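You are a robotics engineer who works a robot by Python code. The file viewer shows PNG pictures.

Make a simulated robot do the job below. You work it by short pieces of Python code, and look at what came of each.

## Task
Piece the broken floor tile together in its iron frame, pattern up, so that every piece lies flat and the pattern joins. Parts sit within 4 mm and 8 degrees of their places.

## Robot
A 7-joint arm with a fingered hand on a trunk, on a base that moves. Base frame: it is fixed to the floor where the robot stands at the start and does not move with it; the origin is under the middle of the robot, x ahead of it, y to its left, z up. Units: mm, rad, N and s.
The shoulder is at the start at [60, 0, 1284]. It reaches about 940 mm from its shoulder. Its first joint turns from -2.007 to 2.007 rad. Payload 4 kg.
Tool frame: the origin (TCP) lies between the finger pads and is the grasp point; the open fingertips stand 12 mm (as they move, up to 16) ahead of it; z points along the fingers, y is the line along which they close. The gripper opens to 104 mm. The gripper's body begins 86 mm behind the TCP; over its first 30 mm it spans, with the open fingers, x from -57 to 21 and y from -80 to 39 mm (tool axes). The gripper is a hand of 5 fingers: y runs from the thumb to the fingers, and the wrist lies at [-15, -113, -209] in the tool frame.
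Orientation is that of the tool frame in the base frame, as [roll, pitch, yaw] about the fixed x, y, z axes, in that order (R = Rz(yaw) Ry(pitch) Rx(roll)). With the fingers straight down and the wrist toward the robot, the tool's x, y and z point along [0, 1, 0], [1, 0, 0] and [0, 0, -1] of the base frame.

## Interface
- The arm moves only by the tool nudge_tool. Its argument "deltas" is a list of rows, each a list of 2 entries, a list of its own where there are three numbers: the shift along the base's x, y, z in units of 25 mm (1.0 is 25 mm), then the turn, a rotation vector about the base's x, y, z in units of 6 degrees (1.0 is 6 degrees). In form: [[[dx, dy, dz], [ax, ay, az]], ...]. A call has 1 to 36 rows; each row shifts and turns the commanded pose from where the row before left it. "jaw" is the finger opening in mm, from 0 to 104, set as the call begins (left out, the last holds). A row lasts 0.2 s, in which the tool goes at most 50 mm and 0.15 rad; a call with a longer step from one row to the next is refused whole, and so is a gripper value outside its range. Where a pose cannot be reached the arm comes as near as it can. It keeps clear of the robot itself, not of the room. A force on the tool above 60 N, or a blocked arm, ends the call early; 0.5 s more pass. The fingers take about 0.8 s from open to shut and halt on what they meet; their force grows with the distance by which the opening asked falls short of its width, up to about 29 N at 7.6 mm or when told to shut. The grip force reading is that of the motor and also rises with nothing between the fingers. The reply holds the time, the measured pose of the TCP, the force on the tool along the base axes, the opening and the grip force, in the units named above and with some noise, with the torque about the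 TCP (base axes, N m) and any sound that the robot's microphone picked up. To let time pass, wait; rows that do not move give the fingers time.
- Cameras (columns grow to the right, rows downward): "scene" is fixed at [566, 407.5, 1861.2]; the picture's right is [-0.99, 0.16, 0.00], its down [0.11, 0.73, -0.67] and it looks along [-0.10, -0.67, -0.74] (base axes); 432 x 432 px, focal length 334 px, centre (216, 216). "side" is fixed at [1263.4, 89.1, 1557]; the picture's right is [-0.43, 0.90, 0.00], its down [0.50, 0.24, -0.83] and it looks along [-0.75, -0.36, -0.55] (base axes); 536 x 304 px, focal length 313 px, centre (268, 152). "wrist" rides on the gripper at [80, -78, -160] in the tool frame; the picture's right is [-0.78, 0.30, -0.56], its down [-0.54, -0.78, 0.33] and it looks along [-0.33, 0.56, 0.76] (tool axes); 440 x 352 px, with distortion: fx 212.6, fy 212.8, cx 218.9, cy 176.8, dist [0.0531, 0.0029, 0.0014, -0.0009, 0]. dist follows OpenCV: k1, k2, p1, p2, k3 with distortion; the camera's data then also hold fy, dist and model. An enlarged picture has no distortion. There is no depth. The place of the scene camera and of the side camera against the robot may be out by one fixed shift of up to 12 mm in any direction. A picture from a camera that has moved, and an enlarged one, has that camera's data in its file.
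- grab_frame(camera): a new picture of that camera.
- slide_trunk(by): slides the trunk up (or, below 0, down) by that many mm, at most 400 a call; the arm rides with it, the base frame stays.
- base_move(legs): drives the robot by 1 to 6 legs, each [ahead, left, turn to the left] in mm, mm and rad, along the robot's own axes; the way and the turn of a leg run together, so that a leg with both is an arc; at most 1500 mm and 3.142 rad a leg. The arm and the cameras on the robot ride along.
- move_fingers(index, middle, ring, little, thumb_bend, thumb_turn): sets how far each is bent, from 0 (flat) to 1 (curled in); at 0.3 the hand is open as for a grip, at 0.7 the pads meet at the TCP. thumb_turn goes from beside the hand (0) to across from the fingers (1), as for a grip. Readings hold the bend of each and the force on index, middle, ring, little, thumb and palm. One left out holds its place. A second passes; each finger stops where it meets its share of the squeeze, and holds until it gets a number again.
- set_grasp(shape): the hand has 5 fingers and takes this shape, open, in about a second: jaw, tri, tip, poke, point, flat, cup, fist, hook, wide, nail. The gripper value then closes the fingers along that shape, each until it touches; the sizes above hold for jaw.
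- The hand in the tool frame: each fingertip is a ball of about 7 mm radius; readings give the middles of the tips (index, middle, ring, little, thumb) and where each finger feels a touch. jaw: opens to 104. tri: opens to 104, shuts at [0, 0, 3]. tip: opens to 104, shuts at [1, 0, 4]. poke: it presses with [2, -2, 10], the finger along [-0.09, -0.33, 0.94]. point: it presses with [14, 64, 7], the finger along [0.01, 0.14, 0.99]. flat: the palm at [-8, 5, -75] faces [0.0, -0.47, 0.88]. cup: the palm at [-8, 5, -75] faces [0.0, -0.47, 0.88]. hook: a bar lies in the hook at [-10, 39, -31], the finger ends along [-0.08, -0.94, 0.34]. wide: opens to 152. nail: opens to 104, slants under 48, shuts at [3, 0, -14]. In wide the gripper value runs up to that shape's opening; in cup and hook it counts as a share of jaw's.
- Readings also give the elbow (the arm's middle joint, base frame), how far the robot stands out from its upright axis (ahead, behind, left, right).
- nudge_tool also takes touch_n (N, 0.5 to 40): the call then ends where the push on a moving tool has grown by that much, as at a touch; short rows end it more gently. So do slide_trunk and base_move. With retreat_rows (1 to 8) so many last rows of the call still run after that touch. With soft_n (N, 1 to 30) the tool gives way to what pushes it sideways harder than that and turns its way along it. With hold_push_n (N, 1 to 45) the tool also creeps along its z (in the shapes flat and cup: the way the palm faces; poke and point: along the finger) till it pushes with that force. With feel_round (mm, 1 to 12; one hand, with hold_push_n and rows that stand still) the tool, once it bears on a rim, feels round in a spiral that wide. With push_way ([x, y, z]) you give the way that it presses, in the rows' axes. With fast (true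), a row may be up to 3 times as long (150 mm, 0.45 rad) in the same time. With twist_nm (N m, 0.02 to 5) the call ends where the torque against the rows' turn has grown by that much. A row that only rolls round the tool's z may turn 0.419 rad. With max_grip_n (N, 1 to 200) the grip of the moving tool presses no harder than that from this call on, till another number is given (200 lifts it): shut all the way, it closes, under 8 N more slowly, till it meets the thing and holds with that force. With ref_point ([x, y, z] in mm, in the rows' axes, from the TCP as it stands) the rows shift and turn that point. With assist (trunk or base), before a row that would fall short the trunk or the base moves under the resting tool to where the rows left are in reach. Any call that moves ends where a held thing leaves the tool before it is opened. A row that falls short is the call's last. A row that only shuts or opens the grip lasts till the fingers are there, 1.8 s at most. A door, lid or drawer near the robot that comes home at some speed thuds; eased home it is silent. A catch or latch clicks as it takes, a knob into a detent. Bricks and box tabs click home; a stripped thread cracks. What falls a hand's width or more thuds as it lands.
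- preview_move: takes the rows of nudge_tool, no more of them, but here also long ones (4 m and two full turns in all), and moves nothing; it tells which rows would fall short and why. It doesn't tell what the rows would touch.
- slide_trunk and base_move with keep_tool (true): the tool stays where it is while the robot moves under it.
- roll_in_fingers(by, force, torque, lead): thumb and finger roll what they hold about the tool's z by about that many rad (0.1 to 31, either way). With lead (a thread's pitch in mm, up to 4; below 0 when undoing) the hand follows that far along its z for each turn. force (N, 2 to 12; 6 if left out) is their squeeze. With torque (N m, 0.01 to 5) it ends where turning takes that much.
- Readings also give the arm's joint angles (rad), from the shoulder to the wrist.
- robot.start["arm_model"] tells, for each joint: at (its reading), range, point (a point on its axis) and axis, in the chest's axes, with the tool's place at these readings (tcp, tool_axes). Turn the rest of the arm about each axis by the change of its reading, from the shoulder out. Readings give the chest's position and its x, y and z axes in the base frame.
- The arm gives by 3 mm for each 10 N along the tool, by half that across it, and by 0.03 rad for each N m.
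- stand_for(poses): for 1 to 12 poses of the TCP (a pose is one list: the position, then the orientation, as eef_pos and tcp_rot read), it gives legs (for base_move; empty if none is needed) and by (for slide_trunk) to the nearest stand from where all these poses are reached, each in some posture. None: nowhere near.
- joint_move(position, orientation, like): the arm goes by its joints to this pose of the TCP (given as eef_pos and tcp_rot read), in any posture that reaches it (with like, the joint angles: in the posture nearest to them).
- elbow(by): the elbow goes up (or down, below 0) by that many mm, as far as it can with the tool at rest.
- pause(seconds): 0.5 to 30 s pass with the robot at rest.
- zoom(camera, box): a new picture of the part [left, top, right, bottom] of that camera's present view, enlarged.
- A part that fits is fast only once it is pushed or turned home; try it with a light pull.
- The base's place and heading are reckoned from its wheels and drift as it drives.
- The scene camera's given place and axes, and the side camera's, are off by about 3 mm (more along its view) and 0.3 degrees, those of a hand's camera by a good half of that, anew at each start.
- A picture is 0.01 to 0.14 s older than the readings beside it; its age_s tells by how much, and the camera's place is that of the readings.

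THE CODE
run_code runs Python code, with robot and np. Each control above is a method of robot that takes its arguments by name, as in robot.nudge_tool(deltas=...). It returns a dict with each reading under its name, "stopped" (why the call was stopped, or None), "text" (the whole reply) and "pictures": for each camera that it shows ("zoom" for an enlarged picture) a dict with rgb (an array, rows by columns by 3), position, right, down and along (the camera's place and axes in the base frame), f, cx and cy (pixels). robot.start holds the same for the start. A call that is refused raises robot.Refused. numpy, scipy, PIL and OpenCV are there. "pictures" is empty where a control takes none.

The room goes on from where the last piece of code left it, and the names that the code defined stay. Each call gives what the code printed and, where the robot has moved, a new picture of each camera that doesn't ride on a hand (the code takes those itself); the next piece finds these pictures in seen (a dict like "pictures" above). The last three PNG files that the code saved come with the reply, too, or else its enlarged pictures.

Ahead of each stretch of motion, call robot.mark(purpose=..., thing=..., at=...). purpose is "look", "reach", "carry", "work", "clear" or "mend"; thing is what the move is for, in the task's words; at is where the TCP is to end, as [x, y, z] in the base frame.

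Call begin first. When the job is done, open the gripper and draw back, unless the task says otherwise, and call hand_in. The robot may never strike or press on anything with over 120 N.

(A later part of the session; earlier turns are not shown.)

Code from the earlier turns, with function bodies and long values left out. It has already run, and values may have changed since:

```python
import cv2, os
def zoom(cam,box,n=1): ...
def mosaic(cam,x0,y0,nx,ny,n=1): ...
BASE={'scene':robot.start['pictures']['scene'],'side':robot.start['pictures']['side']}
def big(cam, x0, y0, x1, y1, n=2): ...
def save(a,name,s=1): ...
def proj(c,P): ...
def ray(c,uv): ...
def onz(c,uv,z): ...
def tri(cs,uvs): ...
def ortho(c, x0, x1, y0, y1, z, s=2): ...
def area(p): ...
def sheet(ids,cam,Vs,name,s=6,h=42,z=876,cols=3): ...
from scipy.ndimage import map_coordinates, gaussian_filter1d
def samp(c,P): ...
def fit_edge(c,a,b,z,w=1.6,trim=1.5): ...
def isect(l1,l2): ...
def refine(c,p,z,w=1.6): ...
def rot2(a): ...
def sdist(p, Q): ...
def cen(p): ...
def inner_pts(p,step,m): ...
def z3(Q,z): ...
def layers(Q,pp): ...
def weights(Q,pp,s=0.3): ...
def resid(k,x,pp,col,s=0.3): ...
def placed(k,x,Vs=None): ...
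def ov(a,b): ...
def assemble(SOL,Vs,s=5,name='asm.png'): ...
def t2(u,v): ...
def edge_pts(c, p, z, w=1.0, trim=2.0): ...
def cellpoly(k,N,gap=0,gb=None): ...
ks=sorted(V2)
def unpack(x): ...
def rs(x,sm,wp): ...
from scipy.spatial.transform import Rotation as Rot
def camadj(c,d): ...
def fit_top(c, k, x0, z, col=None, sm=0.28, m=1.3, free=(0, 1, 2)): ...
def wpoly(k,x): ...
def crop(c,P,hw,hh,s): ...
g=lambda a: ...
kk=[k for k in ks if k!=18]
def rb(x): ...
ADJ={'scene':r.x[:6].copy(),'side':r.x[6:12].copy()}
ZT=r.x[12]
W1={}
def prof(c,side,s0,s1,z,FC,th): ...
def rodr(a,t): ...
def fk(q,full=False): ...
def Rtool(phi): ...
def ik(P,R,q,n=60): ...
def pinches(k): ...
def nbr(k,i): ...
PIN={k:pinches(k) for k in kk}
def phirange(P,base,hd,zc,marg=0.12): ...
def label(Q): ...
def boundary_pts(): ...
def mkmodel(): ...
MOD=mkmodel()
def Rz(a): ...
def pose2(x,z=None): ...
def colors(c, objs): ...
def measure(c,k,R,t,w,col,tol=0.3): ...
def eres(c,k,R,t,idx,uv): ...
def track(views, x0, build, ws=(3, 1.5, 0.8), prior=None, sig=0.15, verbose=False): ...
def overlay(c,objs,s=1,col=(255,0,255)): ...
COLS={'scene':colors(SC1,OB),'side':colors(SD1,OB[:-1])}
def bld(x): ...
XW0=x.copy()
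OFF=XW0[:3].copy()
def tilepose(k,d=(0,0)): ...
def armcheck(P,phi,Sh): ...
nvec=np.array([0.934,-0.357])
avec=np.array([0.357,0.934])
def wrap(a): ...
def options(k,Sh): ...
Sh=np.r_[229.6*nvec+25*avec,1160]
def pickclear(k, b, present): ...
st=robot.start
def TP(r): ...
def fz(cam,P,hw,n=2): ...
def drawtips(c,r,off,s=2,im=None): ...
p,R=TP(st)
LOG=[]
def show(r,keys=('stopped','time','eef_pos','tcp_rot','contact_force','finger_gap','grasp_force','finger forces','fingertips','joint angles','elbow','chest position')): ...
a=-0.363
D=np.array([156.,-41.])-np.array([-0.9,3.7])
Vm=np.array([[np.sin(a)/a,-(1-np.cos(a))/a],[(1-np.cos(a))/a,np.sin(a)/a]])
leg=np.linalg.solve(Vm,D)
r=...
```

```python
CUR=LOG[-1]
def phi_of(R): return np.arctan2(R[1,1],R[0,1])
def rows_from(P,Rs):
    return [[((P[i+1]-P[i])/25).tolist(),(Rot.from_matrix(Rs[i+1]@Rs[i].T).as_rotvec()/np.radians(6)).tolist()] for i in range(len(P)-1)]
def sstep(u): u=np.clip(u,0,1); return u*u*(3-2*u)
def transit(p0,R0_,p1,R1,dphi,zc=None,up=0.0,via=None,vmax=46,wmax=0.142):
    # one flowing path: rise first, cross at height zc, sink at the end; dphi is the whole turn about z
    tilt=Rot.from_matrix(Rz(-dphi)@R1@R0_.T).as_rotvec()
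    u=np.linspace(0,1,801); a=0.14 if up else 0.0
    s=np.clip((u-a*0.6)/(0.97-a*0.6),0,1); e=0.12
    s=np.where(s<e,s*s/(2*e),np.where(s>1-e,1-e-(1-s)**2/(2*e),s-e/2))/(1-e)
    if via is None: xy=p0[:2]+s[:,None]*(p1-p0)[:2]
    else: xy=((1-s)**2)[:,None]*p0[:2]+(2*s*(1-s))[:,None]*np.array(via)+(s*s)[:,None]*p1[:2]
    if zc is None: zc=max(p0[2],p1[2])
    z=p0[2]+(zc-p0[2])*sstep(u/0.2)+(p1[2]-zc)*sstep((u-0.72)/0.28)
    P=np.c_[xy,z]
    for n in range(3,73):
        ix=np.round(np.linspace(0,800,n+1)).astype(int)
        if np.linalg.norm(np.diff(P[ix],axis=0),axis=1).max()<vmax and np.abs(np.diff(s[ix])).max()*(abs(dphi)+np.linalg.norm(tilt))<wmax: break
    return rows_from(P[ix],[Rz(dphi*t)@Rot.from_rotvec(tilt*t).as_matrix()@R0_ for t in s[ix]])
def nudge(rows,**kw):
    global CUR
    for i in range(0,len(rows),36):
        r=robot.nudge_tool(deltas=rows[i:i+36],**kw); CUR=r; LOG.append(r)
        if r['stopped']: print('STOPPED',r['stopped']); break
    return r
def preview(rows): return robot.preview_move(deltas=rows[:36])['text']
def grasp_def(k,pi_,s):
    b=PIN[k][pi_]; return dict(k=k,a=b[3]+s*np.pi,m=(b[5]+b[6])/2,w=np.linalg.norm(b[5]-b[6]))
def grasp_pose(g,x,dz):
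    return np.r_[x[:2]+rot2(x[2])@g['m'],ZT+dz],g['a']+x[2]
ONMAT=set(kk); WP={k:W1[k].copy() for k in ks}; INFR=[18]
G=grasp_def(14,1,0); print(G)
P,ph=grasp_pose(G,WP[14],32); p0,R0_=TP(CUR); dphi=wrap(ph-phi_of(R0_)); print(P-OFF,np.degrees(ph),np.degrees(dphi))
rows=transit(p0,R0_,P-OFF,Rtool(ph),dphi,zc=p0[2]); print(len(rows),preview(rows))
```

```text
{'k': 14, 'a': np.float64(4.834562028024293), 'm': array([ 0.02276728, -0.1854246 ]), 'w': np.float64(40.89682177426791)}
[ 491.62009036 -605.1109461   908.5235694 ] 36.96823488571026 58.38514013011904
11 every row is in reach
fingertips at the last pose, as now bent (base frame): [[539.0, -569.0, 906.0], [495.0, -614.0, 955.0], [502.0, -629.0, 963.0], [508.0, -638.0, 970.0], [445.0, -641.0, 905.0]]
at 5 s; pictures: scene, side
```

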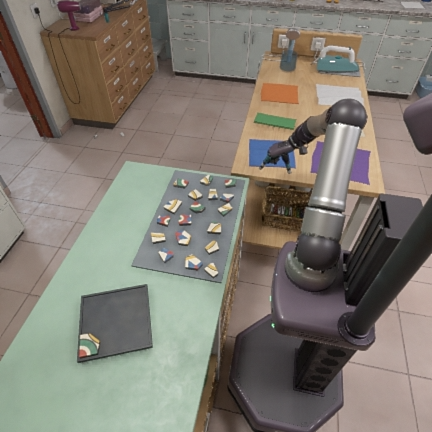

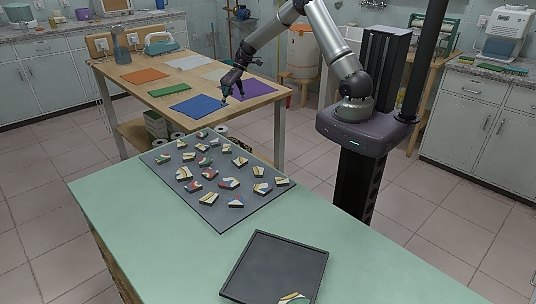

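```python
def wzoom(box,n=1):
    rs=[robot.zoom(camera='wrist',box=list(box)) for i in range(n)]
    p=dict(rs[0]['pictures']['zoom']); p['rgb']=np.mean([q['pictures']['zoom']['rgb'].astype(np.float32) for q in rs],axis=0)
    p['keys']=list(rs[0].keys())
    return p
CAL=[]
def locate(pics,ids,x0,ws=(4,2,1),sig=0.2,pr=(10,0.02)):
    def b(x):
        out=[]
        for p in pics:
            c=camadj(p,x); out+=[(0,c,k,*pose2(WP[k])) for k in ids]
        return out
    return track([COLS['wrist']],x0,b,ws=ws,prior=lambda x:np.r_[(x[:3]-x0[:3])/pr[0],(x[3:]-x0[3:])/pr[1]],sig=sig)
wa=wzoom([20,10,280,218],2); print(wa['keys'])
x,inf=locate([wa],sorted(ONMAT),XW0,ws=(7,4,2,1.2),sig=0.3); print(x.round(4),inf['n'],inf['med'])
save(overlay(camadj(wa,x),[(k,pose2(WP[k])) for k in ONMAT],2),'w0.png')
CAL.append((CUR,wa,x)); OFF=x[:3].copy(); XW=x.copy()
rows=transit(p0,R0_,P-OFF,Rtool(ph),dphi,zc=p0[2])
robot.mark(purpose='reach',thing='tile piece (top edge, beside the corner piece)',at=(P-OFF-[0,0,32]).tolist())
r=nudge(rows,jaw=G['w']+14); show(r)
wb=wzoom([60,50,335,270],2)
x,inf=locate([wb],sorted(ONMAT),XW,ws=(5,3,1.5,0.8)); print(x.round(4),inf['n'],inf['med'],inf['sd'])
CAL.append((CUR,wb,x))
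save(drawtips(wb,CUR,0,2.5,overlay(camadj(wb,x),[(k,pose2(WP[k])) for k in ONMAT],2.5)),'w1.png')
```

```text
['stopped', 'text', '1.73 times; it has an f, cx and cy of its own', 'pictures']
[ 1.30013e+01 -5.16870e+00  2.80360e+00 -3.60000e-03  2.70000e-03
  4.70000e-03] [0, 0, 0, 0, 0, 0, 50, 0, 0, 279, 203, 31, 186, 263, 239, 187, 317, 206] 0.23803264399374702
{'stopped': None, 'time': 8.4, 'eef_pos': [484.0, -603.6, 907.7], 'tcp_rot': [3.14, -0.007, 2.219], 'contact_force': [-0.3, 0.4, -0.7], 'finger_gap': 53.4, 'grasp_force': 0.1, 'finger forces': [0.1, 0.0, 0.1, 0.0, 0.1, 0.0], 'fingertips': [[0.1, 33.4, 3.7], [-8.4, -4.2, -46.8], [-25.3, -7.0, -54.9], [-36.6, -8.3, -61.4], [0.1, -34.6, 3.6]], 'joint angles': [1.026, 1.237, 0.337, 0.791, 0.297, 1.367, -1.991], 'elbow': [268.6, -391.0, 1259.3], 'chest position': [158.0, -47.9, 1145.5]}
[ 9.8328e+00 -4.1193e+00  3.9185e+00 -5.4000e-03  8.0000e-04  7.8000e-03] [0, 0, 0, 0, 109, 217, 107, 276, 222, 10, 199, 190, 10, 150, 212, 0, 0, 11] 0.1632410036407948 [0.08697208 0.1140917  0.11084447 0.0004398  0.00040014 0.00024662]
at 8 s; pictures: scene, side, w0.png, w1.png
```

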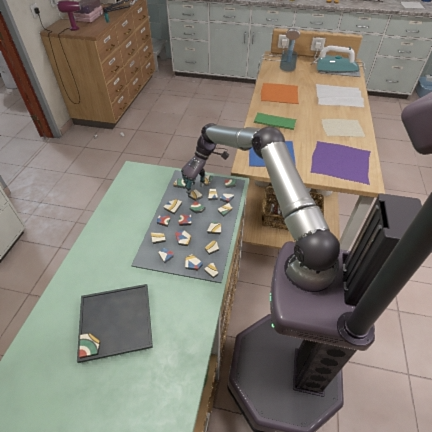

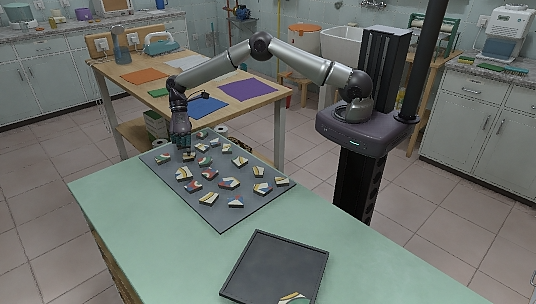

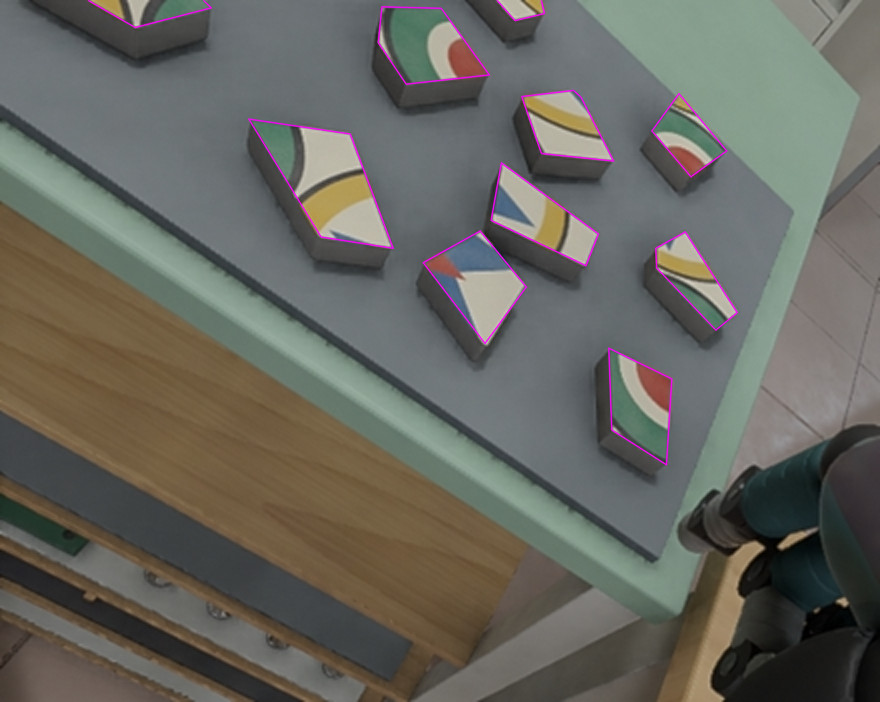

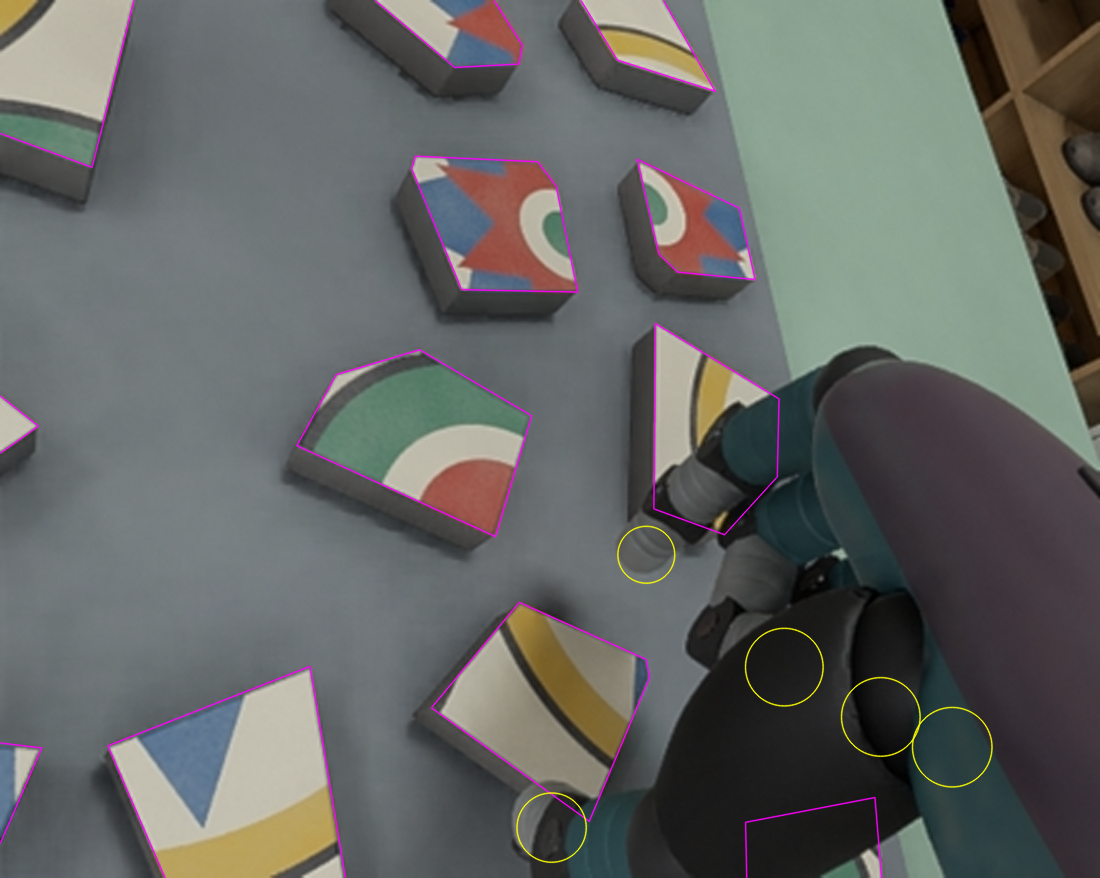

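```python
def toolw(r,pic,x):
    p,R=TP(r); Rc=Rot.from_rotvec(x[3:6]).as_matrix()
    return pic['position']+x[:3]+Rc@(p-pic['position']),Rc@R
pw,Rw=toolw(CUR,wb,x); print(pw,pw-TP(CUR)[0],np.degrees(phi_of(Rw)),Rw[:,2])
XW=x.copy()
c=camadj(wzoom([128,132,201,190],3),x); im=overlay(c,[(10,pose2(WP[10]))],2.5)
im=(255*(im/255.)**0.6).astype(np.uint8)
uv=(proj(c,z3(wpoly(10,WP[10]),ZT-15.5))+.5)*2.5-.5; cv2.polylines(im,[np.round(uv*16).astype(np.int32)],True,(0,255,255),1,cv2.LINE_AA,4)
save(im,'t1.png')
off=pw-TP(CUR)[0]
save(drawtips(fz('scene',pw,36),CUR,off,2.5),'h1.png'); save(drawtips(fz('side',pw,45),CUR,off,2.5),'h2.png')
```

```text
[ 493.85146498 -607.73769328  911.63339631] [ 9.85146498 -4.13769328  3.93339631] 37.585327781781125 [-0.00374509  0.00106782 -0.99999242]
at 8 s; pictures: t1.png, h1.png, h2.png
```

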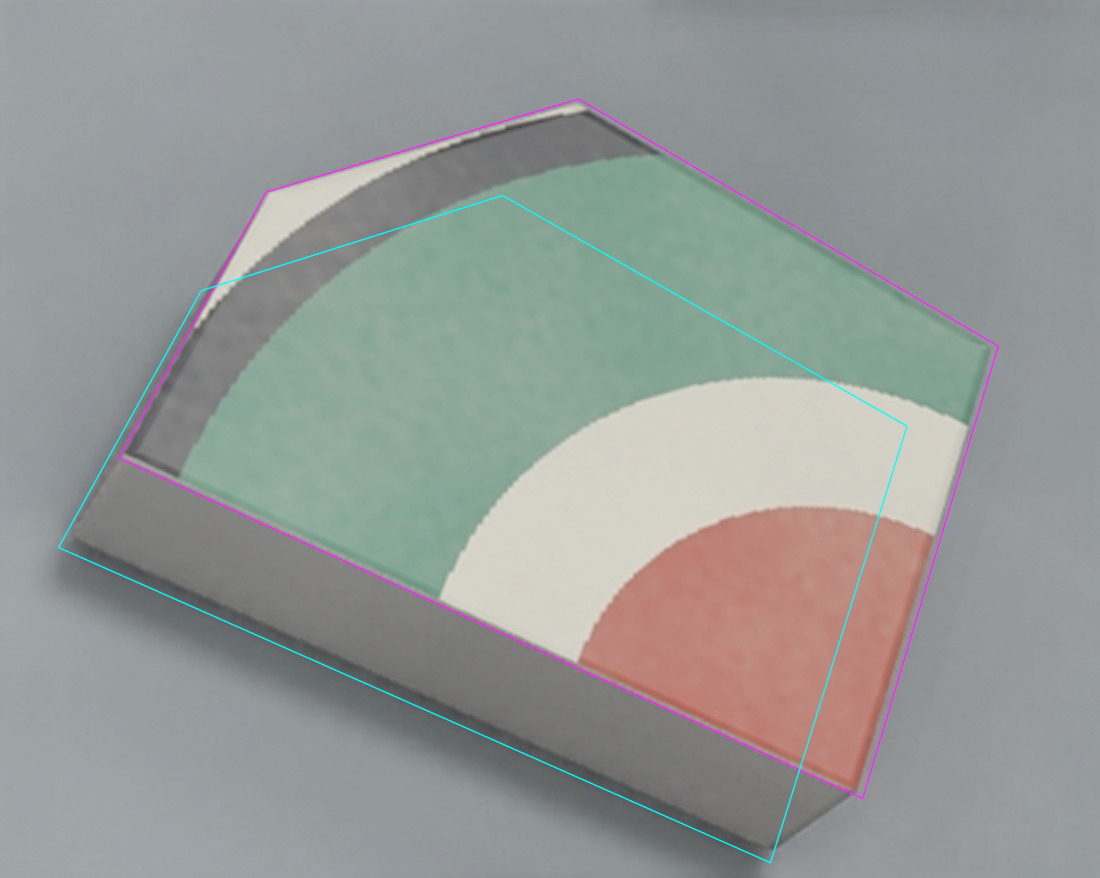

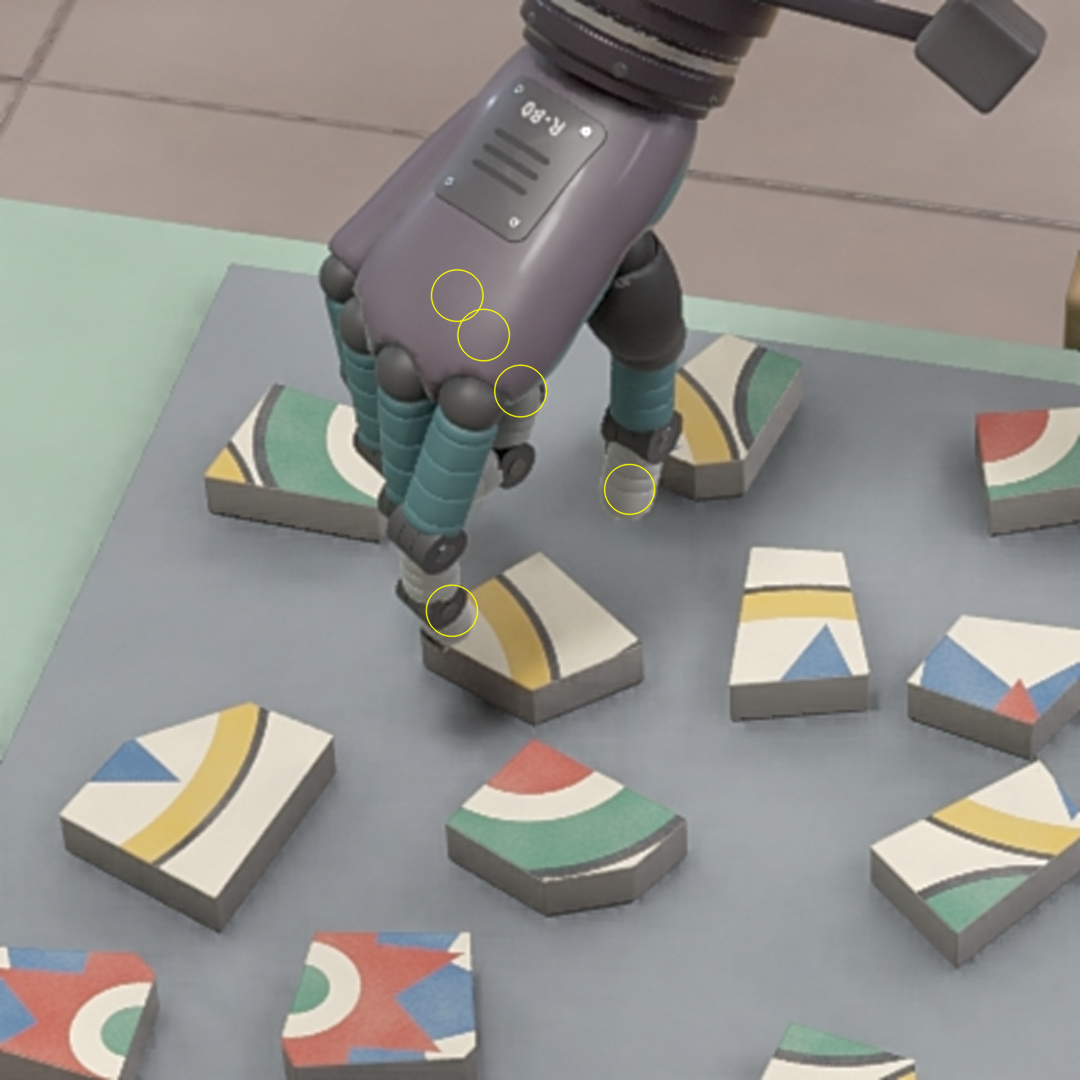

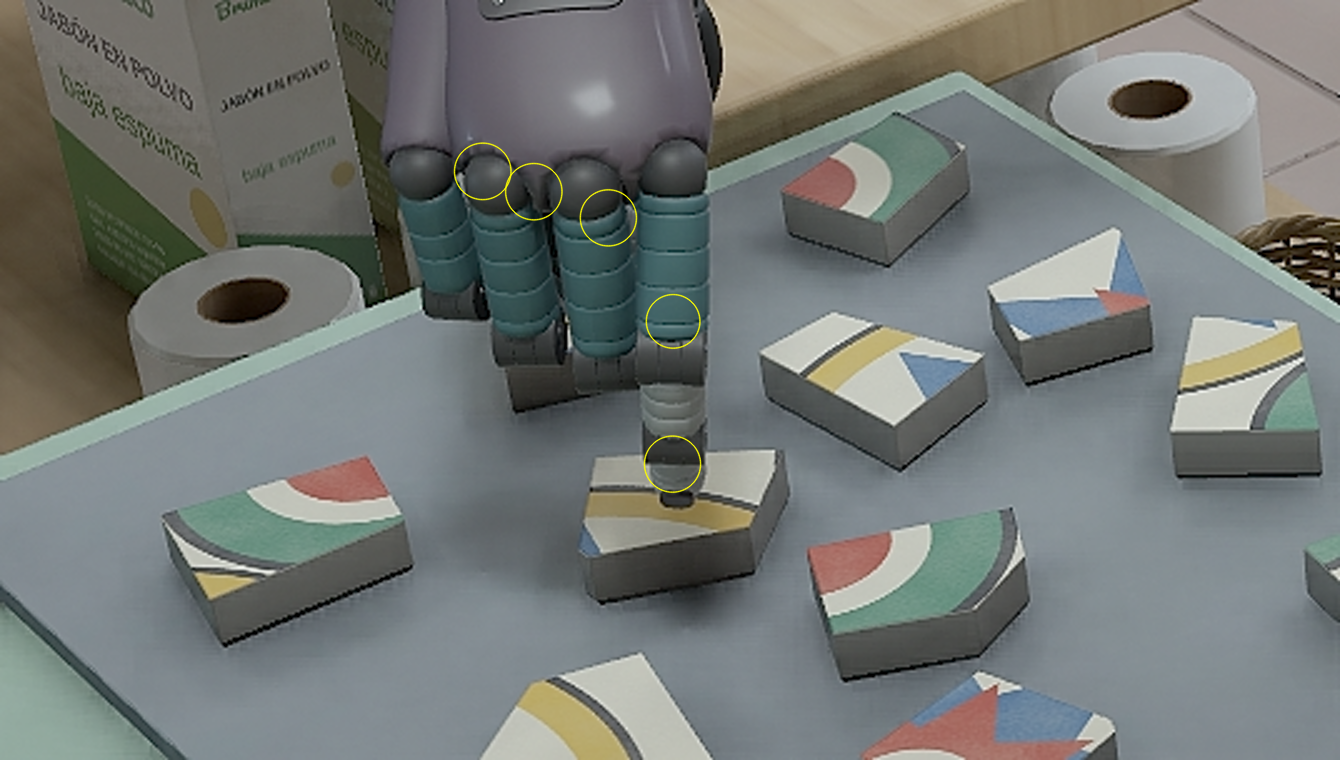

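```python
def line(d,rv=(0,0,0),n=3,early=True):
    # short move; sideways part and turn come early, the sinking eases out
    u=np.linspace(0,1,n+1); sz=sstep(u*0.85+0.15); sz=(sz-sz[0])/(1-sz[0]); sh=np.clip(u*1.6,0,1) if early else sz
    d=np.array(d,float); rv=np.array(rv,float)
    return [[[d[0]*(sh[i+1]-sh[i])/25,d[1]*(sh[i+1]-sh[i])/25,d[2]*(sz[i+1]-sz[i])/25],(rv*(sh[i+1]-sh[i])/np.radians(6)).tolist()] for i in range(n)]
STILL=[[[0,0,0],[0,0,0]]]
P,ph=grasp_pose(G,WP[14],1.2)
d=P-pw; rv=Rot.from_matrix(Rtool(ph)@Rw.T).as_rotvec(); print(d,rv)
r=nudge(line(d,rv,4)); show(r)
BOX=[130,105,310,249]
def wlook(ids,n=2):
    global XW
    wb=wzoom([60,50,335,270],n); x,inf=locate([wb],ids,XW,ws=(3,1.5,0.8)); XW=x.copy(); CAL.append((CUR,wb,x))
    pw,Rw=toolw(CUR,wb,x); return wb,x,pw,Rw,inf
wb,x,pw,Rw,inf=wlook(sorted(ONMAT)); print(x.round(4),inf['n'],inf['med'],'err',pw-P,np.degrees(phi_of(Rw)-ph))
save(drawtips(wb,CUR,0,2.5,overlay(camadj(wb,x),[(k,pose2(WP[k])) for k in ONMAT],2.5)),'w1.png')
off=pw-TP(CUR)[0]
save(drawtips(fz('scene',pw,24),CUR,off,2.5),'h1.png'); save(drawtips(fz('side',pw,30),CUR,off,2.5),'h2.png')
```

```text
[  3.94357269  -2.45798181 -33.10523329] [-0.00108798 -0.00373931 -0.01076666]
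{'stopped': None, 'time': 9.8, 'eef_pos': [489.2, -607.7, 872.7], 'tcp_rot': [3.137, 0.001, 2.209], 'contact_force': [-0.4, -0.4, 0.2], 'finger_gap': 53.4, 'grasp_force': 0.1, 'finger forces': [0.1, 0.0, 0.1, 0.0, 0.0, 0.0], 'fingertips': [[0.1, 33.4, 3.7], [-8.4, -4.2, -46.8], [-25.3, -7.0, -54.9], [-36.6, -8.3, -61.4], [0.1, -34.6, 3.6]], 'joint angles': [1.019, 1.307, 0.335, 0.757, 0.295, 1.328, -2.009], 'elbow': [271.3, -398.5, 1235.3], 'chest position': [158.1, -48.0, 1145.5]}
[ 1.00161e+01 -1.94340e+00  3.89490e+00 -3.30000e-03 -1.40000e-03
  5.70000e-03] [0, 0, 0, 0, 0, 8, 14, 282, 227, 0, 203, 216, 0, 152, 137, 0, 0, 19] 0.17191134963592497 err [ 1.75090141  0.66253373 -1.71674318] -0.07418483488889958
at 10 s; pictures: scene, side, w1.png, h1.png, h2.png
```

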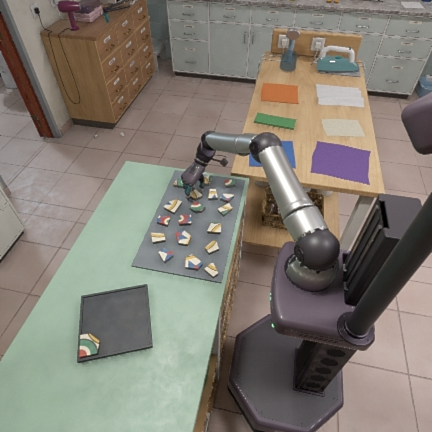

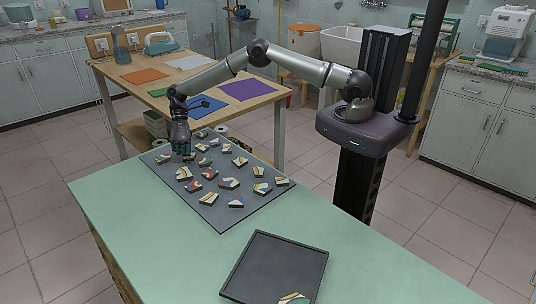

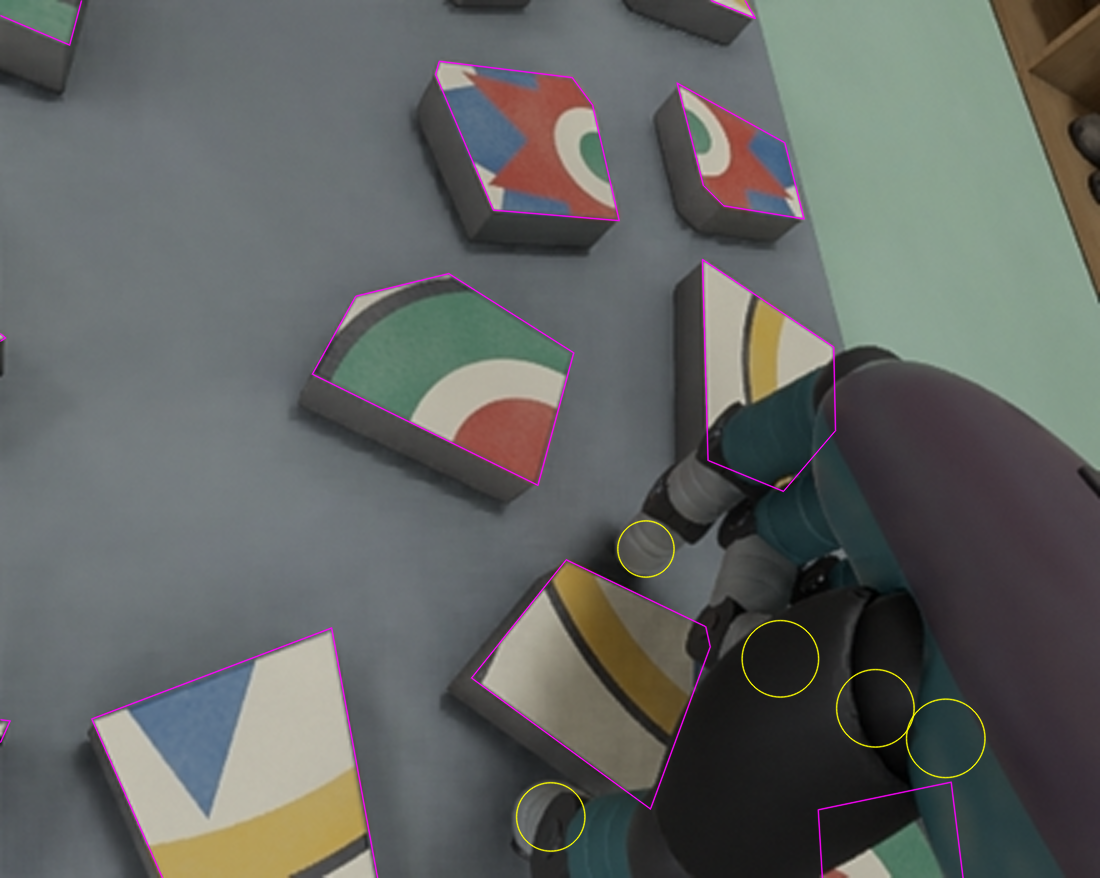

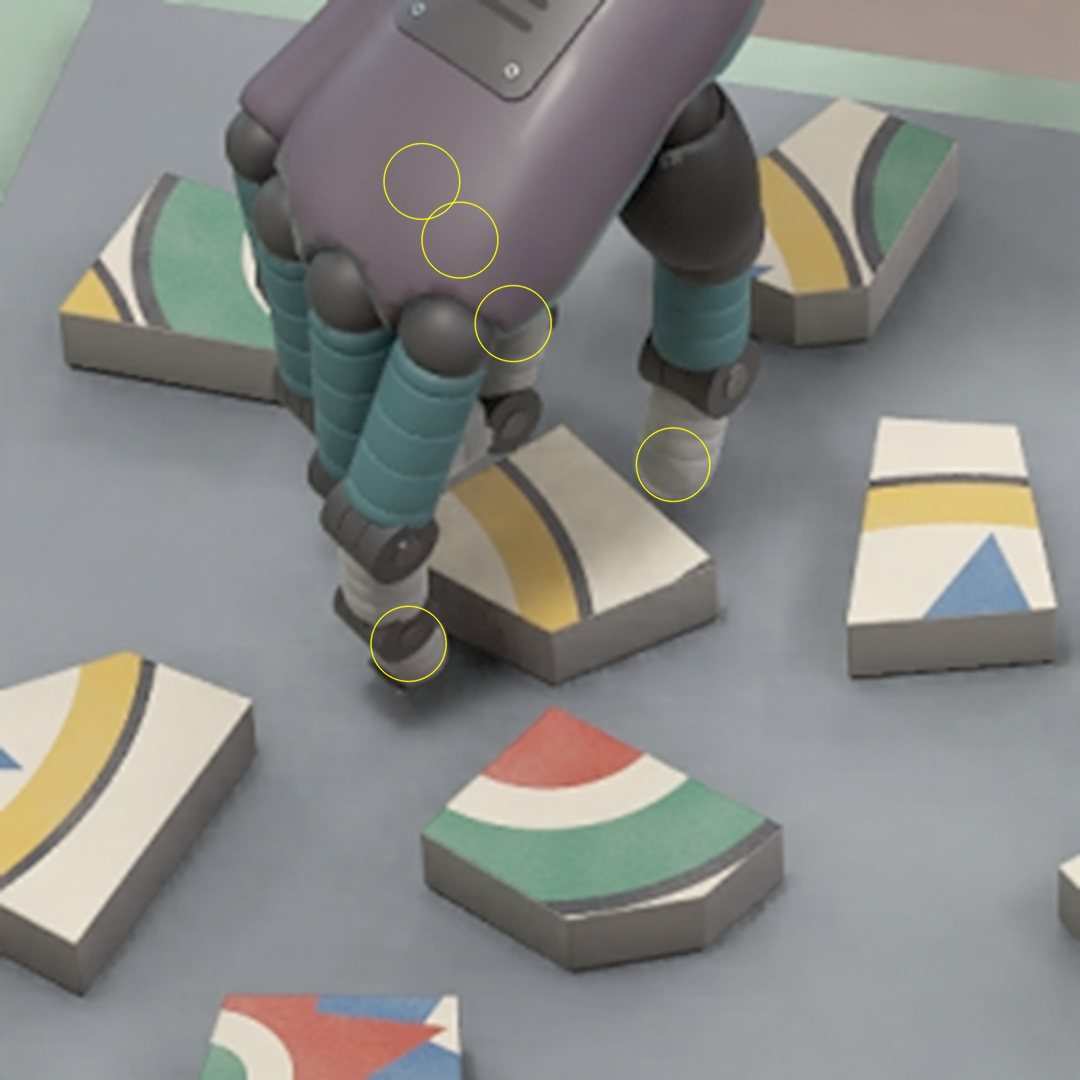

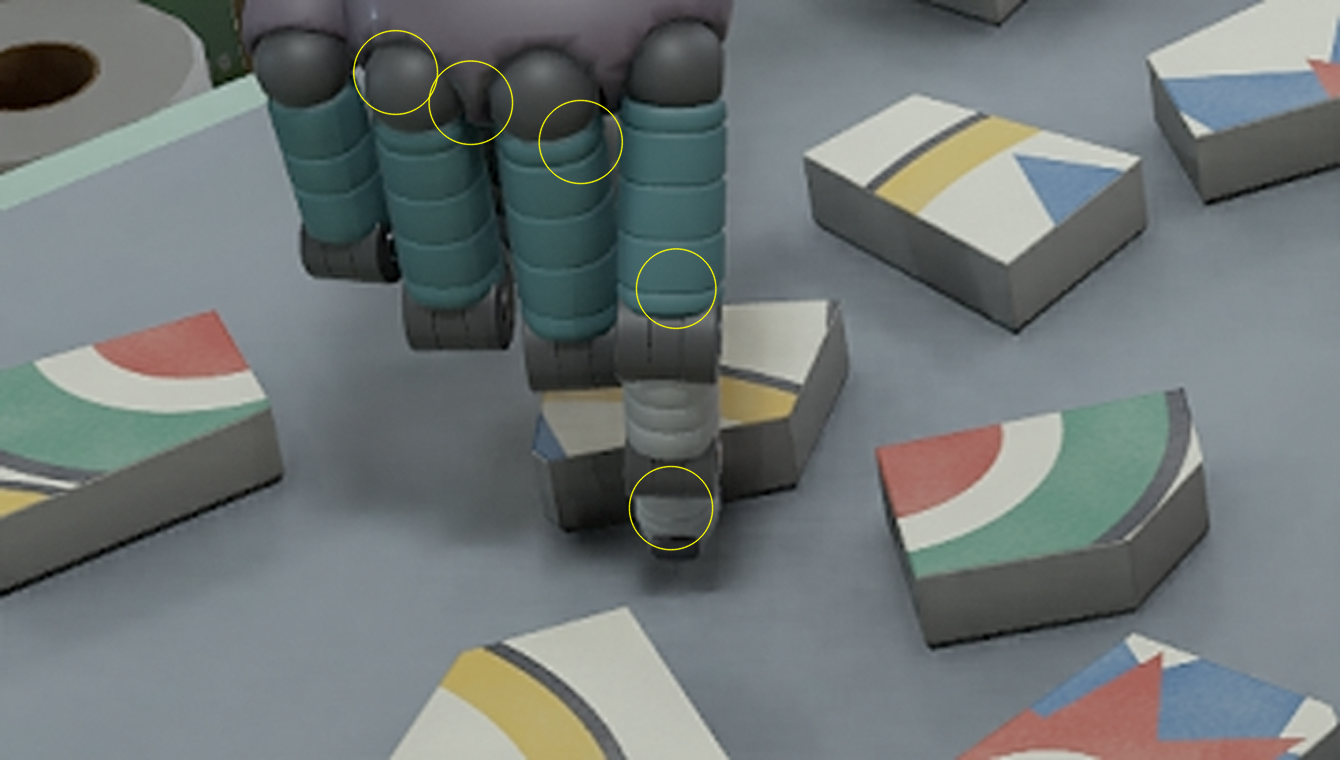

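```python
def Rcam(c): return np.stack([c['right'],c['down'],c['along']],1)
for r_,c in [(robot.start,robot.start['pictures']['wrist'])]+[(a,b) for a,b,_ in CAL]:
    p,R=TP(r_); print((R.T@(c['position']-p)).round(2),(R.T@Rcam(c)).T.round(4).tolist())
for i in range(4):
    q=robot.grab_frame(camera='wrist'); c=q['pictures']['wrist']; print(c['position'],c['along'],c['age_s'],q['text'])
print(open('now.json').read()[:1500])
```

```text
[  81.66  -77.17 -162.28] [[-0.7745, 0.2976, -0.5582], [-0.536, -0.7776, 0.3291], [-0.3361, 0.554, 0.7617]]
[  80.89  -78.93 -160.21] [[-0.7764, 0.2964, -0.5562], [-0.5351, -0.7761, 0.3334], [-0.3329, 0.5566, 0.7612]]
[  81.19  -75.83 -158.96] [[-0.7761, 0.2925, -0.5587], [-0.5329, -0.7779, 0.333], [-0.3371, 0.5561, 0.7596]]
[  80.81  -77.53 -160.74] [[-0.7753, 0.2973, -0.5571], [-0.5352, -0.7779, 0.3297], [-0.3352, 0.5537, 0.7622]]
[ 378.1 -589.3 1033. ] [ 0.6477  0.0621 -0.7593] 0.102 taken
[ 378.1 -589.3 1033. ] [ 0.6477  0.0621 -0.7593] 0.102 taken
[ 378.1 -589.3 1033. ] [ 0.6477  0.0621 -0.7593] 0.102 taken
[ 378.1 -589.3 1033. ] [ 0.6477  0.0621 -0.7593] 0.102 taken
{"scene": "pics/123_scene", "side": "pics/123_side"}
at 10 s; pictures: none, as the robot has not moved
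```

```python
p,R=TP(CAL[-1][0]); c=CAL[-1][1]; HEt=R.T@(c['position']-p); HER=R.T@Rcam(c)
def toolw(pic,x=None):
    c=pic if x is None else camadj(pic,x)
    U,_,Vt=np.linalg.svd(Rcam(c)@HER.T); R=U@Vt
    return c['position']-R@HEt,R
# allow deeper shade under the hand
import inspect
def measure(c,k,R,t,w,col,tol=0.3):
    P,n,a,b=MOD[k]; Pw=P@R.T+t; nw=n@R.T; H,W=c['rgb'].shape[:2]
    uv=proj(c,Pw); ok=(uv[:,0]>4)&(uv[:,0]<W-5)&(uv[:,1]>4)&(uv[:,1]<H-5)&((Pw-c['position'])@c['along']>30)
    if 'mask' in c:
        ij=np.clip(np.round(uv).astype(int),0,[W-1,H-1]); ok&=~c['mask'][ij[:,1],ij[:,0]]
    idx=np.where(ok)[0]
    if len(idx)==0: return idx,np.zeros((0,2))
    st=0.1; e=11; ds=np.arange(-w-e*st,w+e*st+1e-6,st)
    I=samp(c,Pw[idx,None]+ds[None,:,None]*nw[idx,None]); Is=gaussian_filter1d(I,2.5,axis=1)
    ca=col[a[idx]]; cb=col[b[idx]]; out=b[idx]<0
    A=Is[:,:-2*e]; B=Is[:,2*e:]; G=np.gradient(Is,axis=1)[:,e:-e]/st
    cb0=np.where(out[:,None],0,cb)
    s=np.clip(((A*ca[:,None]).sum(-1)+(B*cb0[:,None]).sum(-1))/((ca*ca).sum(-1)+(cb0*cb0).sum(-1))[:,None],0.5,1.35)
    def mism(J,cc): return np.linalg.norm(J-s[...,None]*cc[:,None],axis=-1)/(np.maximum(np.linalg.norm(cc,axis=-1),190)[:,None]*s)
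    ma=mism(A,ca); mb=np.where(out[:,None],0,mism(B,cb))
    d=np.where(out[:,None,None],B-A,(cb-ca)[:,None]*s[...,None]); dn=np.linalg.norm(d,axis=-1); g=(G*d).sum(-1)/np.maximum(dn,1)
    con=np.linalg.norm(B-A,axis=-1)
    good=(ma<np.where(out,0.1,0.2)[:,None])&(mb<0.24)&(con>np.where(out[:,None],28*s,0.5*dn))
    good&=~(out[:,None]&(a[idx]==0)[:,None]&(B.sum(-1)>A.sum(-1)))
    j=np.where(good,g,-1).argmax(1); r=np.arange(len(idx)); j1=np.clip(j,1,g.shape[1]-2)
    g0,g1,g2=g[r,j1-1],g[r,j1],g[r,j1+1]
    ok=good[r,j]&(j==j1)&(g1>=g0)&(g1>=g2)&(g1>10)
    dd=ds[e:-e][j1]+st*0.5*(g0-g2)/np.minimum(g0-2*g1+g2,-1e-6)
    return idx[ok],proj(c,Pw[idx[ok]]+dd[ok,None]*nw[idx[ok]])
def mvpose(R,t,x): return Rot.from_rotvec(x[3:6]).as_matrix()@R,t+x[:3]
def fit_piece(cams,k,R,t,ws=(3,1.5,0.8,0.6),pr=(5,0.1)):
    def b(x): return [(i,c,k,*mvpose(R,t,x)) for i,(nm,c) in enumerate(cams)]
    x,inf=track([COLS[nm] for nm,c in cams],np.zeros(6),b,ws=ws,prior=lambda x:np.r_[x[:3]/pr[0],x[3:]/pr[1]])
    return mvpose(R,t,x),inf
def desc(R,t): return 'xyz %s yaw %.2f tilt %s'%(np.round(t-[0,0,ZT],2),np.degrees(np.arctan2(R[1,0],R[0,0])),np.round(np.degrees(R[:2,2]),2))
def dots(im,inf,s):
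    for idx,uv in inf['ms']:
        for q in uv: cv2.circle(im,tuple(np.round((q+.5)*s-.5).astype(int).tolist()),1,(0,255,255),-1)
    return im
r=nudge(STILL,jaw=0,max_grip_n=8); print(r['text'])
wb=wzoom([60,50,335,270],2); x,inf=locate([wb],sorted(ONMAT-{14}),XW,ws=(3,1.5,0.8)); XW=x.copy(); print(x.round(4),inf['n'],inf['med'])
HB=[140,160,290,280]
wh=camadj(wzoom(HB,2),x); (Rp,tp),inf=fit_piece([('wrist',wh)],14,*pose2(WP[14])); print(desc(Rp,tp),inf['n'],inf['med'],inf['sd'].round(3)); print(desc(*pose2(WP[14])))
pw,Rw=toolw(wh); print('in hand',Rw.T@(tp-pw))
save(dots(overlay(wh,[(14,(Rp,tp))],2.5),inf,2.5),'w1.png')
```

```text
time: 11.5
eef_pos: [489.1, -607.7, 872.4]
tcp_rot: [3.137, 0.001, 2.209]
contact_force: [0.6, 0.0, 0.3]
mean force: [-0.24, -0.08, 0.02]
torque: [-0.02, 0.0, 0.02]
finger_gap: 36.6
grasp_force: 8.1
shape: tip
bend: [0.57, 0.97, 0.99, 1.0, 0.55, 1.0]
finger forces: [7.1, 0.0, 0.1, 0.0, 7.1, 0.0]
fingertips: [[0.0, 24.1, 3.6], [-9.2, -4.3, -53.2], [-25.1, -6.9, -60.3], [-35.4, -8.5, -67.1], [0.7, -27.2, 2.9]]
touch: [[0.5, 19.0, 4.3], -, -, -, [-1.7, -20.8, 2.6]]
joint angles: [1.019, 1.307, 0.335, 0.757, 0.295, 1.328, -2.009]
elbow: [271.3, -398.5, 1235.3]
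joints allow a turn about the tool's z of: [4.189, -0.524]
trunk travel left (down, up): [-724.0, 266.0]
robot x, y, heading: [156.7, -42.5, -0.372]
stands out: [579.0, 276.0, 276.0, 572.0]
chest position: [158.1, -48.0, 1145.5]
chest axes: [[0.9313, -0.3643, -0.0014], [0.3643, 0.9313, 0.0013], [0.0009, -0.0017, 1.0]]
[ 9.9869e+00 -1.9328e+00  3.7428e+00 -4.0000e-03 -1.1000e-03  6.1000e-03] [0, 0, 0, 0, 0, 6, 15, 284, 218, 0, 203, 224, 0, 153, 0, 0, 19] 0.16610903927897097
xyz [ 501.48 -609.61   -5.18] yaw 121.72 tilt [-2.84 -5.35] [162] 0.1096886911062871 [0.735 0.145 1.111 0.008 0.019 0.006]
xyz [ 497.65 -610.31    0.  ] yaw 119.97 tilt [0. 0.]
in hand [-1.18898567  1.58585261  4.19978337]
at 11 s; pictures: scene, side, w1.png
```

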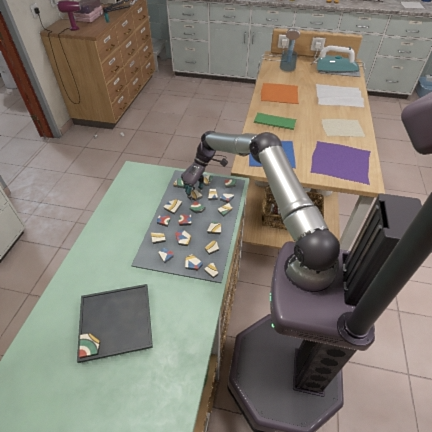

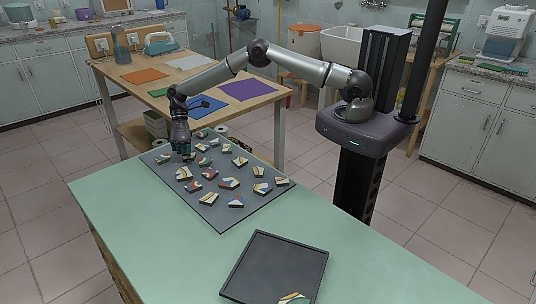

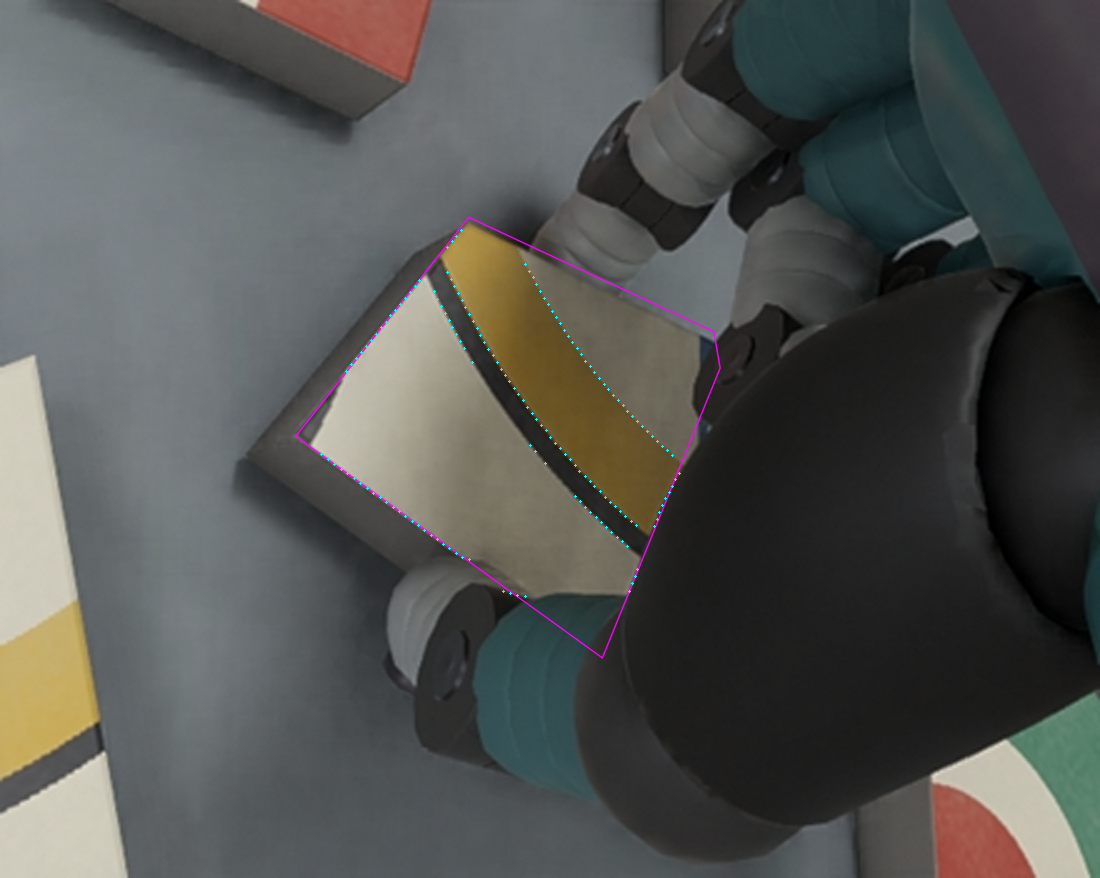

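```python
def handmask(c,r):
    # c: wrist picture (any adjustment); r: readings
    I=cv2.GaussianBlur(c['rgb'].astype(np.float32),(0,0),1.0); s=c['f']/190.
    el=lambda mm: cv2.getStructuringElement(cv2.MORPH_ELLIPSE,(2*int(mm*s)+1,)*2)
    pw,Rw=toolw(c); H,W=I.shape[:2]
    def blob(pts):
        m=np.zeros((H,W),np.uint8)
        for X,rad in pts:
            X=pw+Rw@np.array(X,float); uv=proj(c,X); cv2.circle(m,tuple(np.round(uv).astype(int).tolist()),int(rad*c['f']/((X-c['position'])@c['along'])),1,-1)
        return m
    th_=np.array(r['fingertips'][4]); base=np.array([-8,-42,-95.])
    zone=blob([(th_+(base-th_)*u,13+22*u) for u in np.linspace(0,1,12)]+[([-10,5,-35],24),([-10,10,-55],30),([-5,25,-45],25),([-5,20,-80],40)])
    dark=(I.max(-1)<50).astype(np.uint8); dark=cv2.morphologyEx(dark,cv2.MORPH_OPEN,el(2.6))
    teal=((I[...,1]-I[...,0]>14)&(I[...,2]-I[...,0]>16)&(abs(I[...,2]-I[...,1])<9)).astype(np.uint8); teal=cv2.morphologyEx(teal,cv2.MORPH_OPEN,el(1.2))
    m=((dark|teal)&zone)|blob([(th_,7.6),(th_+[0,-2,-10],8.5),(th_+[0,-4,-20],9)])
    return cv2.dilate(m,el(1.6))>0
wh['mask']=handmask(wh,CUR)
fs=fz('scene',tp,36); fd=fz('side',tp,45)
for cams in([('wrist',wh)],[('scene',fs),('side',fd)],[('wrist',wh),('scene',fs),('side',fd)]):
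    (Rp,tp),inf=fit_piece(cams,14,*pose2(WP[14])); print(desc(Rp,tp),inf['n'],inf['med'],inf['sd'].round(3))
def viz(cams,objs,inf=None,s=1.6):
    ims=[]
    for i,(nm,c) in enumerate(cams):
        im=overlay(dict(c,rgb=255*(np.clip(c['rgb'],0,255)/255)**0.75),objs,s)
        if 'mask' in c:
            cs,_=cv2.findContours(cv2.resize(c['mask'].astype(np.uint8),im.shape[1::-1],interpolation=cv2.INTER_NEAREST),cv2.RETR_LIST,cv2.CHAIN_APPROX_NONE); cv2.drawContours(im,cs,-1,(255,128,0),1)
        if inf: dots(im,dict(ms=[inf['ms'][i]]),s)
        ims.append(im)
    H=max(i.shape[0] for i in ims); return np.hstack([np.pad(i,((0,H-i.shape[0]),(0,0),(0,0))) for i in ims])
save(viz(cams,[(14,(Rp,tp))],inf),'v.png')
# outline bias in the hand camera
for r_,c,x in CAL[2:]:
    c=camadj(c,x)
    for k in(7,8,10,11,13):
        (R_,t_),inf=fit_piece([('wrist',c)],k,*pose2(WP[k]),ws=(1.2,0.8),pr=(1,0.002)); idx,uv=inf['ms'][0]; e=eres(c,k,R_,t_,idx,uv); o=MOD[k][3][idx]<0
        print(k,(t_-pose2(WP[k])[1]).round(2),'outline',np.median(e[o]).round(2),'pattern',np.median(np.abs(e[~o])).round(2))
```

```text
xyz [ 497.19 -610.39    1.98] yaw 118.83 tilt [0.52 2.5 ] [147] 0.04259771603164096 [1.112 0.096 1.746 0.014 0.021 0.008]
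xyz [ 4.9786e+02 -6.0989e+02  2.2000e-01] yaw 119.78 tilt [-0.76 -1.06] [207, 107] 0.1391379273002314 [0.044 0.088 0.073 0.002 0.003 0.003]
xyz [ 4.9796e+02 -6.0980e+02  3.5000e-01] yaw 119.80 tilt [-0.65 -0.96] [136, 207, 108] 0.14289843562120552 [0.03  0.059 0.038 0.002 0.002 0.002]
7 [ 0.25  0.16 -0.19] outline 0.05 pattern 0.12
8 [ 0.18  0.11 -0.1 ] outline 0.03 pattern 0.12
10 [ 0.75  0.57 -1.42] outline 0.03 pattern 0.14
11 [ 0.   -0.13 -0.07] outline -0.04 pattern 0.17
13 [ 0.31 -0.24 -2.22] outline -0.04 pattern 0.07
at 11 s; pictures: none, as the robot has not moved
```

```python
def inhand(Rp,tp,pw,Rw): return Rw.T@Rp,Rw.T@(tp-pw)
def tool_for(H,Rp,tp): Rw=Rp@H[0].T; return tp-Rw@H[1],Rw
pw,Rw=toolw(wh); HOLD=inhand(Rp,tp,pw,Rw); print('in hand',HOLD[1].round(2))
def delta_to(pw,Rw,pt,Rt,yawc=0.006):
    # world move -> arm frame pose
    p0,R0_=TP(CUR); A=Rz(-yawc); return p0+A@(pt-pw),A@Rt@Rw.T@A.T@R0_
K=14; APP=np.array([-2.5,-1.0])
Rt,tt=pose2(tilepose(K,APP),ZT+26); pt,Rtt=tool_for(HOLD,Rt,tt)
p0,R0_=TP(CUR); p1,R1=delta_to(pw,Rw,pt,Rtt); dphi=wrap(phi_of(R1)-phi_of(R0_)); print(p1,np.degrees(dphi))
rows=transit(p0,R0_,p1,R1,dphi,zc=p0[2]+55,up=1); pv=preview(rows); print(len(rows),pv)
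if pv.startswith('every row'):
    robot.mark(purpose='carry',thing='tile piece (top edge, beside the corner piece)',at=(p1-[0,0,26]).tolist())
    r=nudge(rows+STILL); show(r)
    wb=wzoom([40,50,315,270],2); fs=fz('scene',tt,36); fd=fz('side',tt,45)
    save(viz([('wrist',camadj(wb,XW))],[(K,(Rt,tt)),(18,pose2(WP[18]))],s=2.2),'v.png')
    save(viz([('scene',fs),('side',fd)],[(K,(Rt,tt)),(18,pose2(WP[18]))],s=1.6),'v2.png')
```

```text
in hand [ 0.75 -1.32 -1.35]
[816.72058711 -20.7218163  898.02586586] -116.56567548002361
20 every row is in reach
fingertips at the last pose, as now bent (base frame): [[821.0, -44.0, 894.0], [808.0, -19.0, 951.0], [792.0, -19.0, 959.0], [781.0, -20.0, 966.0], [813.0, 6.0, 896.0]]
{'stopped': None, 'time': 16.6, 'eef_pos': [816.1, -20.7, 897.9], 'tcp_rot': [-3.124, 0.011, 0.177], 'contact_force': [1.1, -0.7, -0.8], 'finger_gap': 35.2, 'grasp_force': 8.2, 'finger forces': [6.7, 0.1, 0.1, 0.0, 6.7, 0.0], 'fingertips': [[0.0, 24.1, 3.6], [-9.0, -2.3, -58.9], [-24.5, -5.1, -64.9], [-37.1, -4.1, -71.4], [-1.0, -25.4, 2.8]], 'joint angles': [-0.424, 1.094, 0.389, 1.136, 2.103, -1.269, -0.995], 'elbow': [523.0, -51.7, 1302.6], 'chest position': [160.0, -43.1, 1143.5]}
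at 17 s; pictures: scene, side, v.png, v2.png
```

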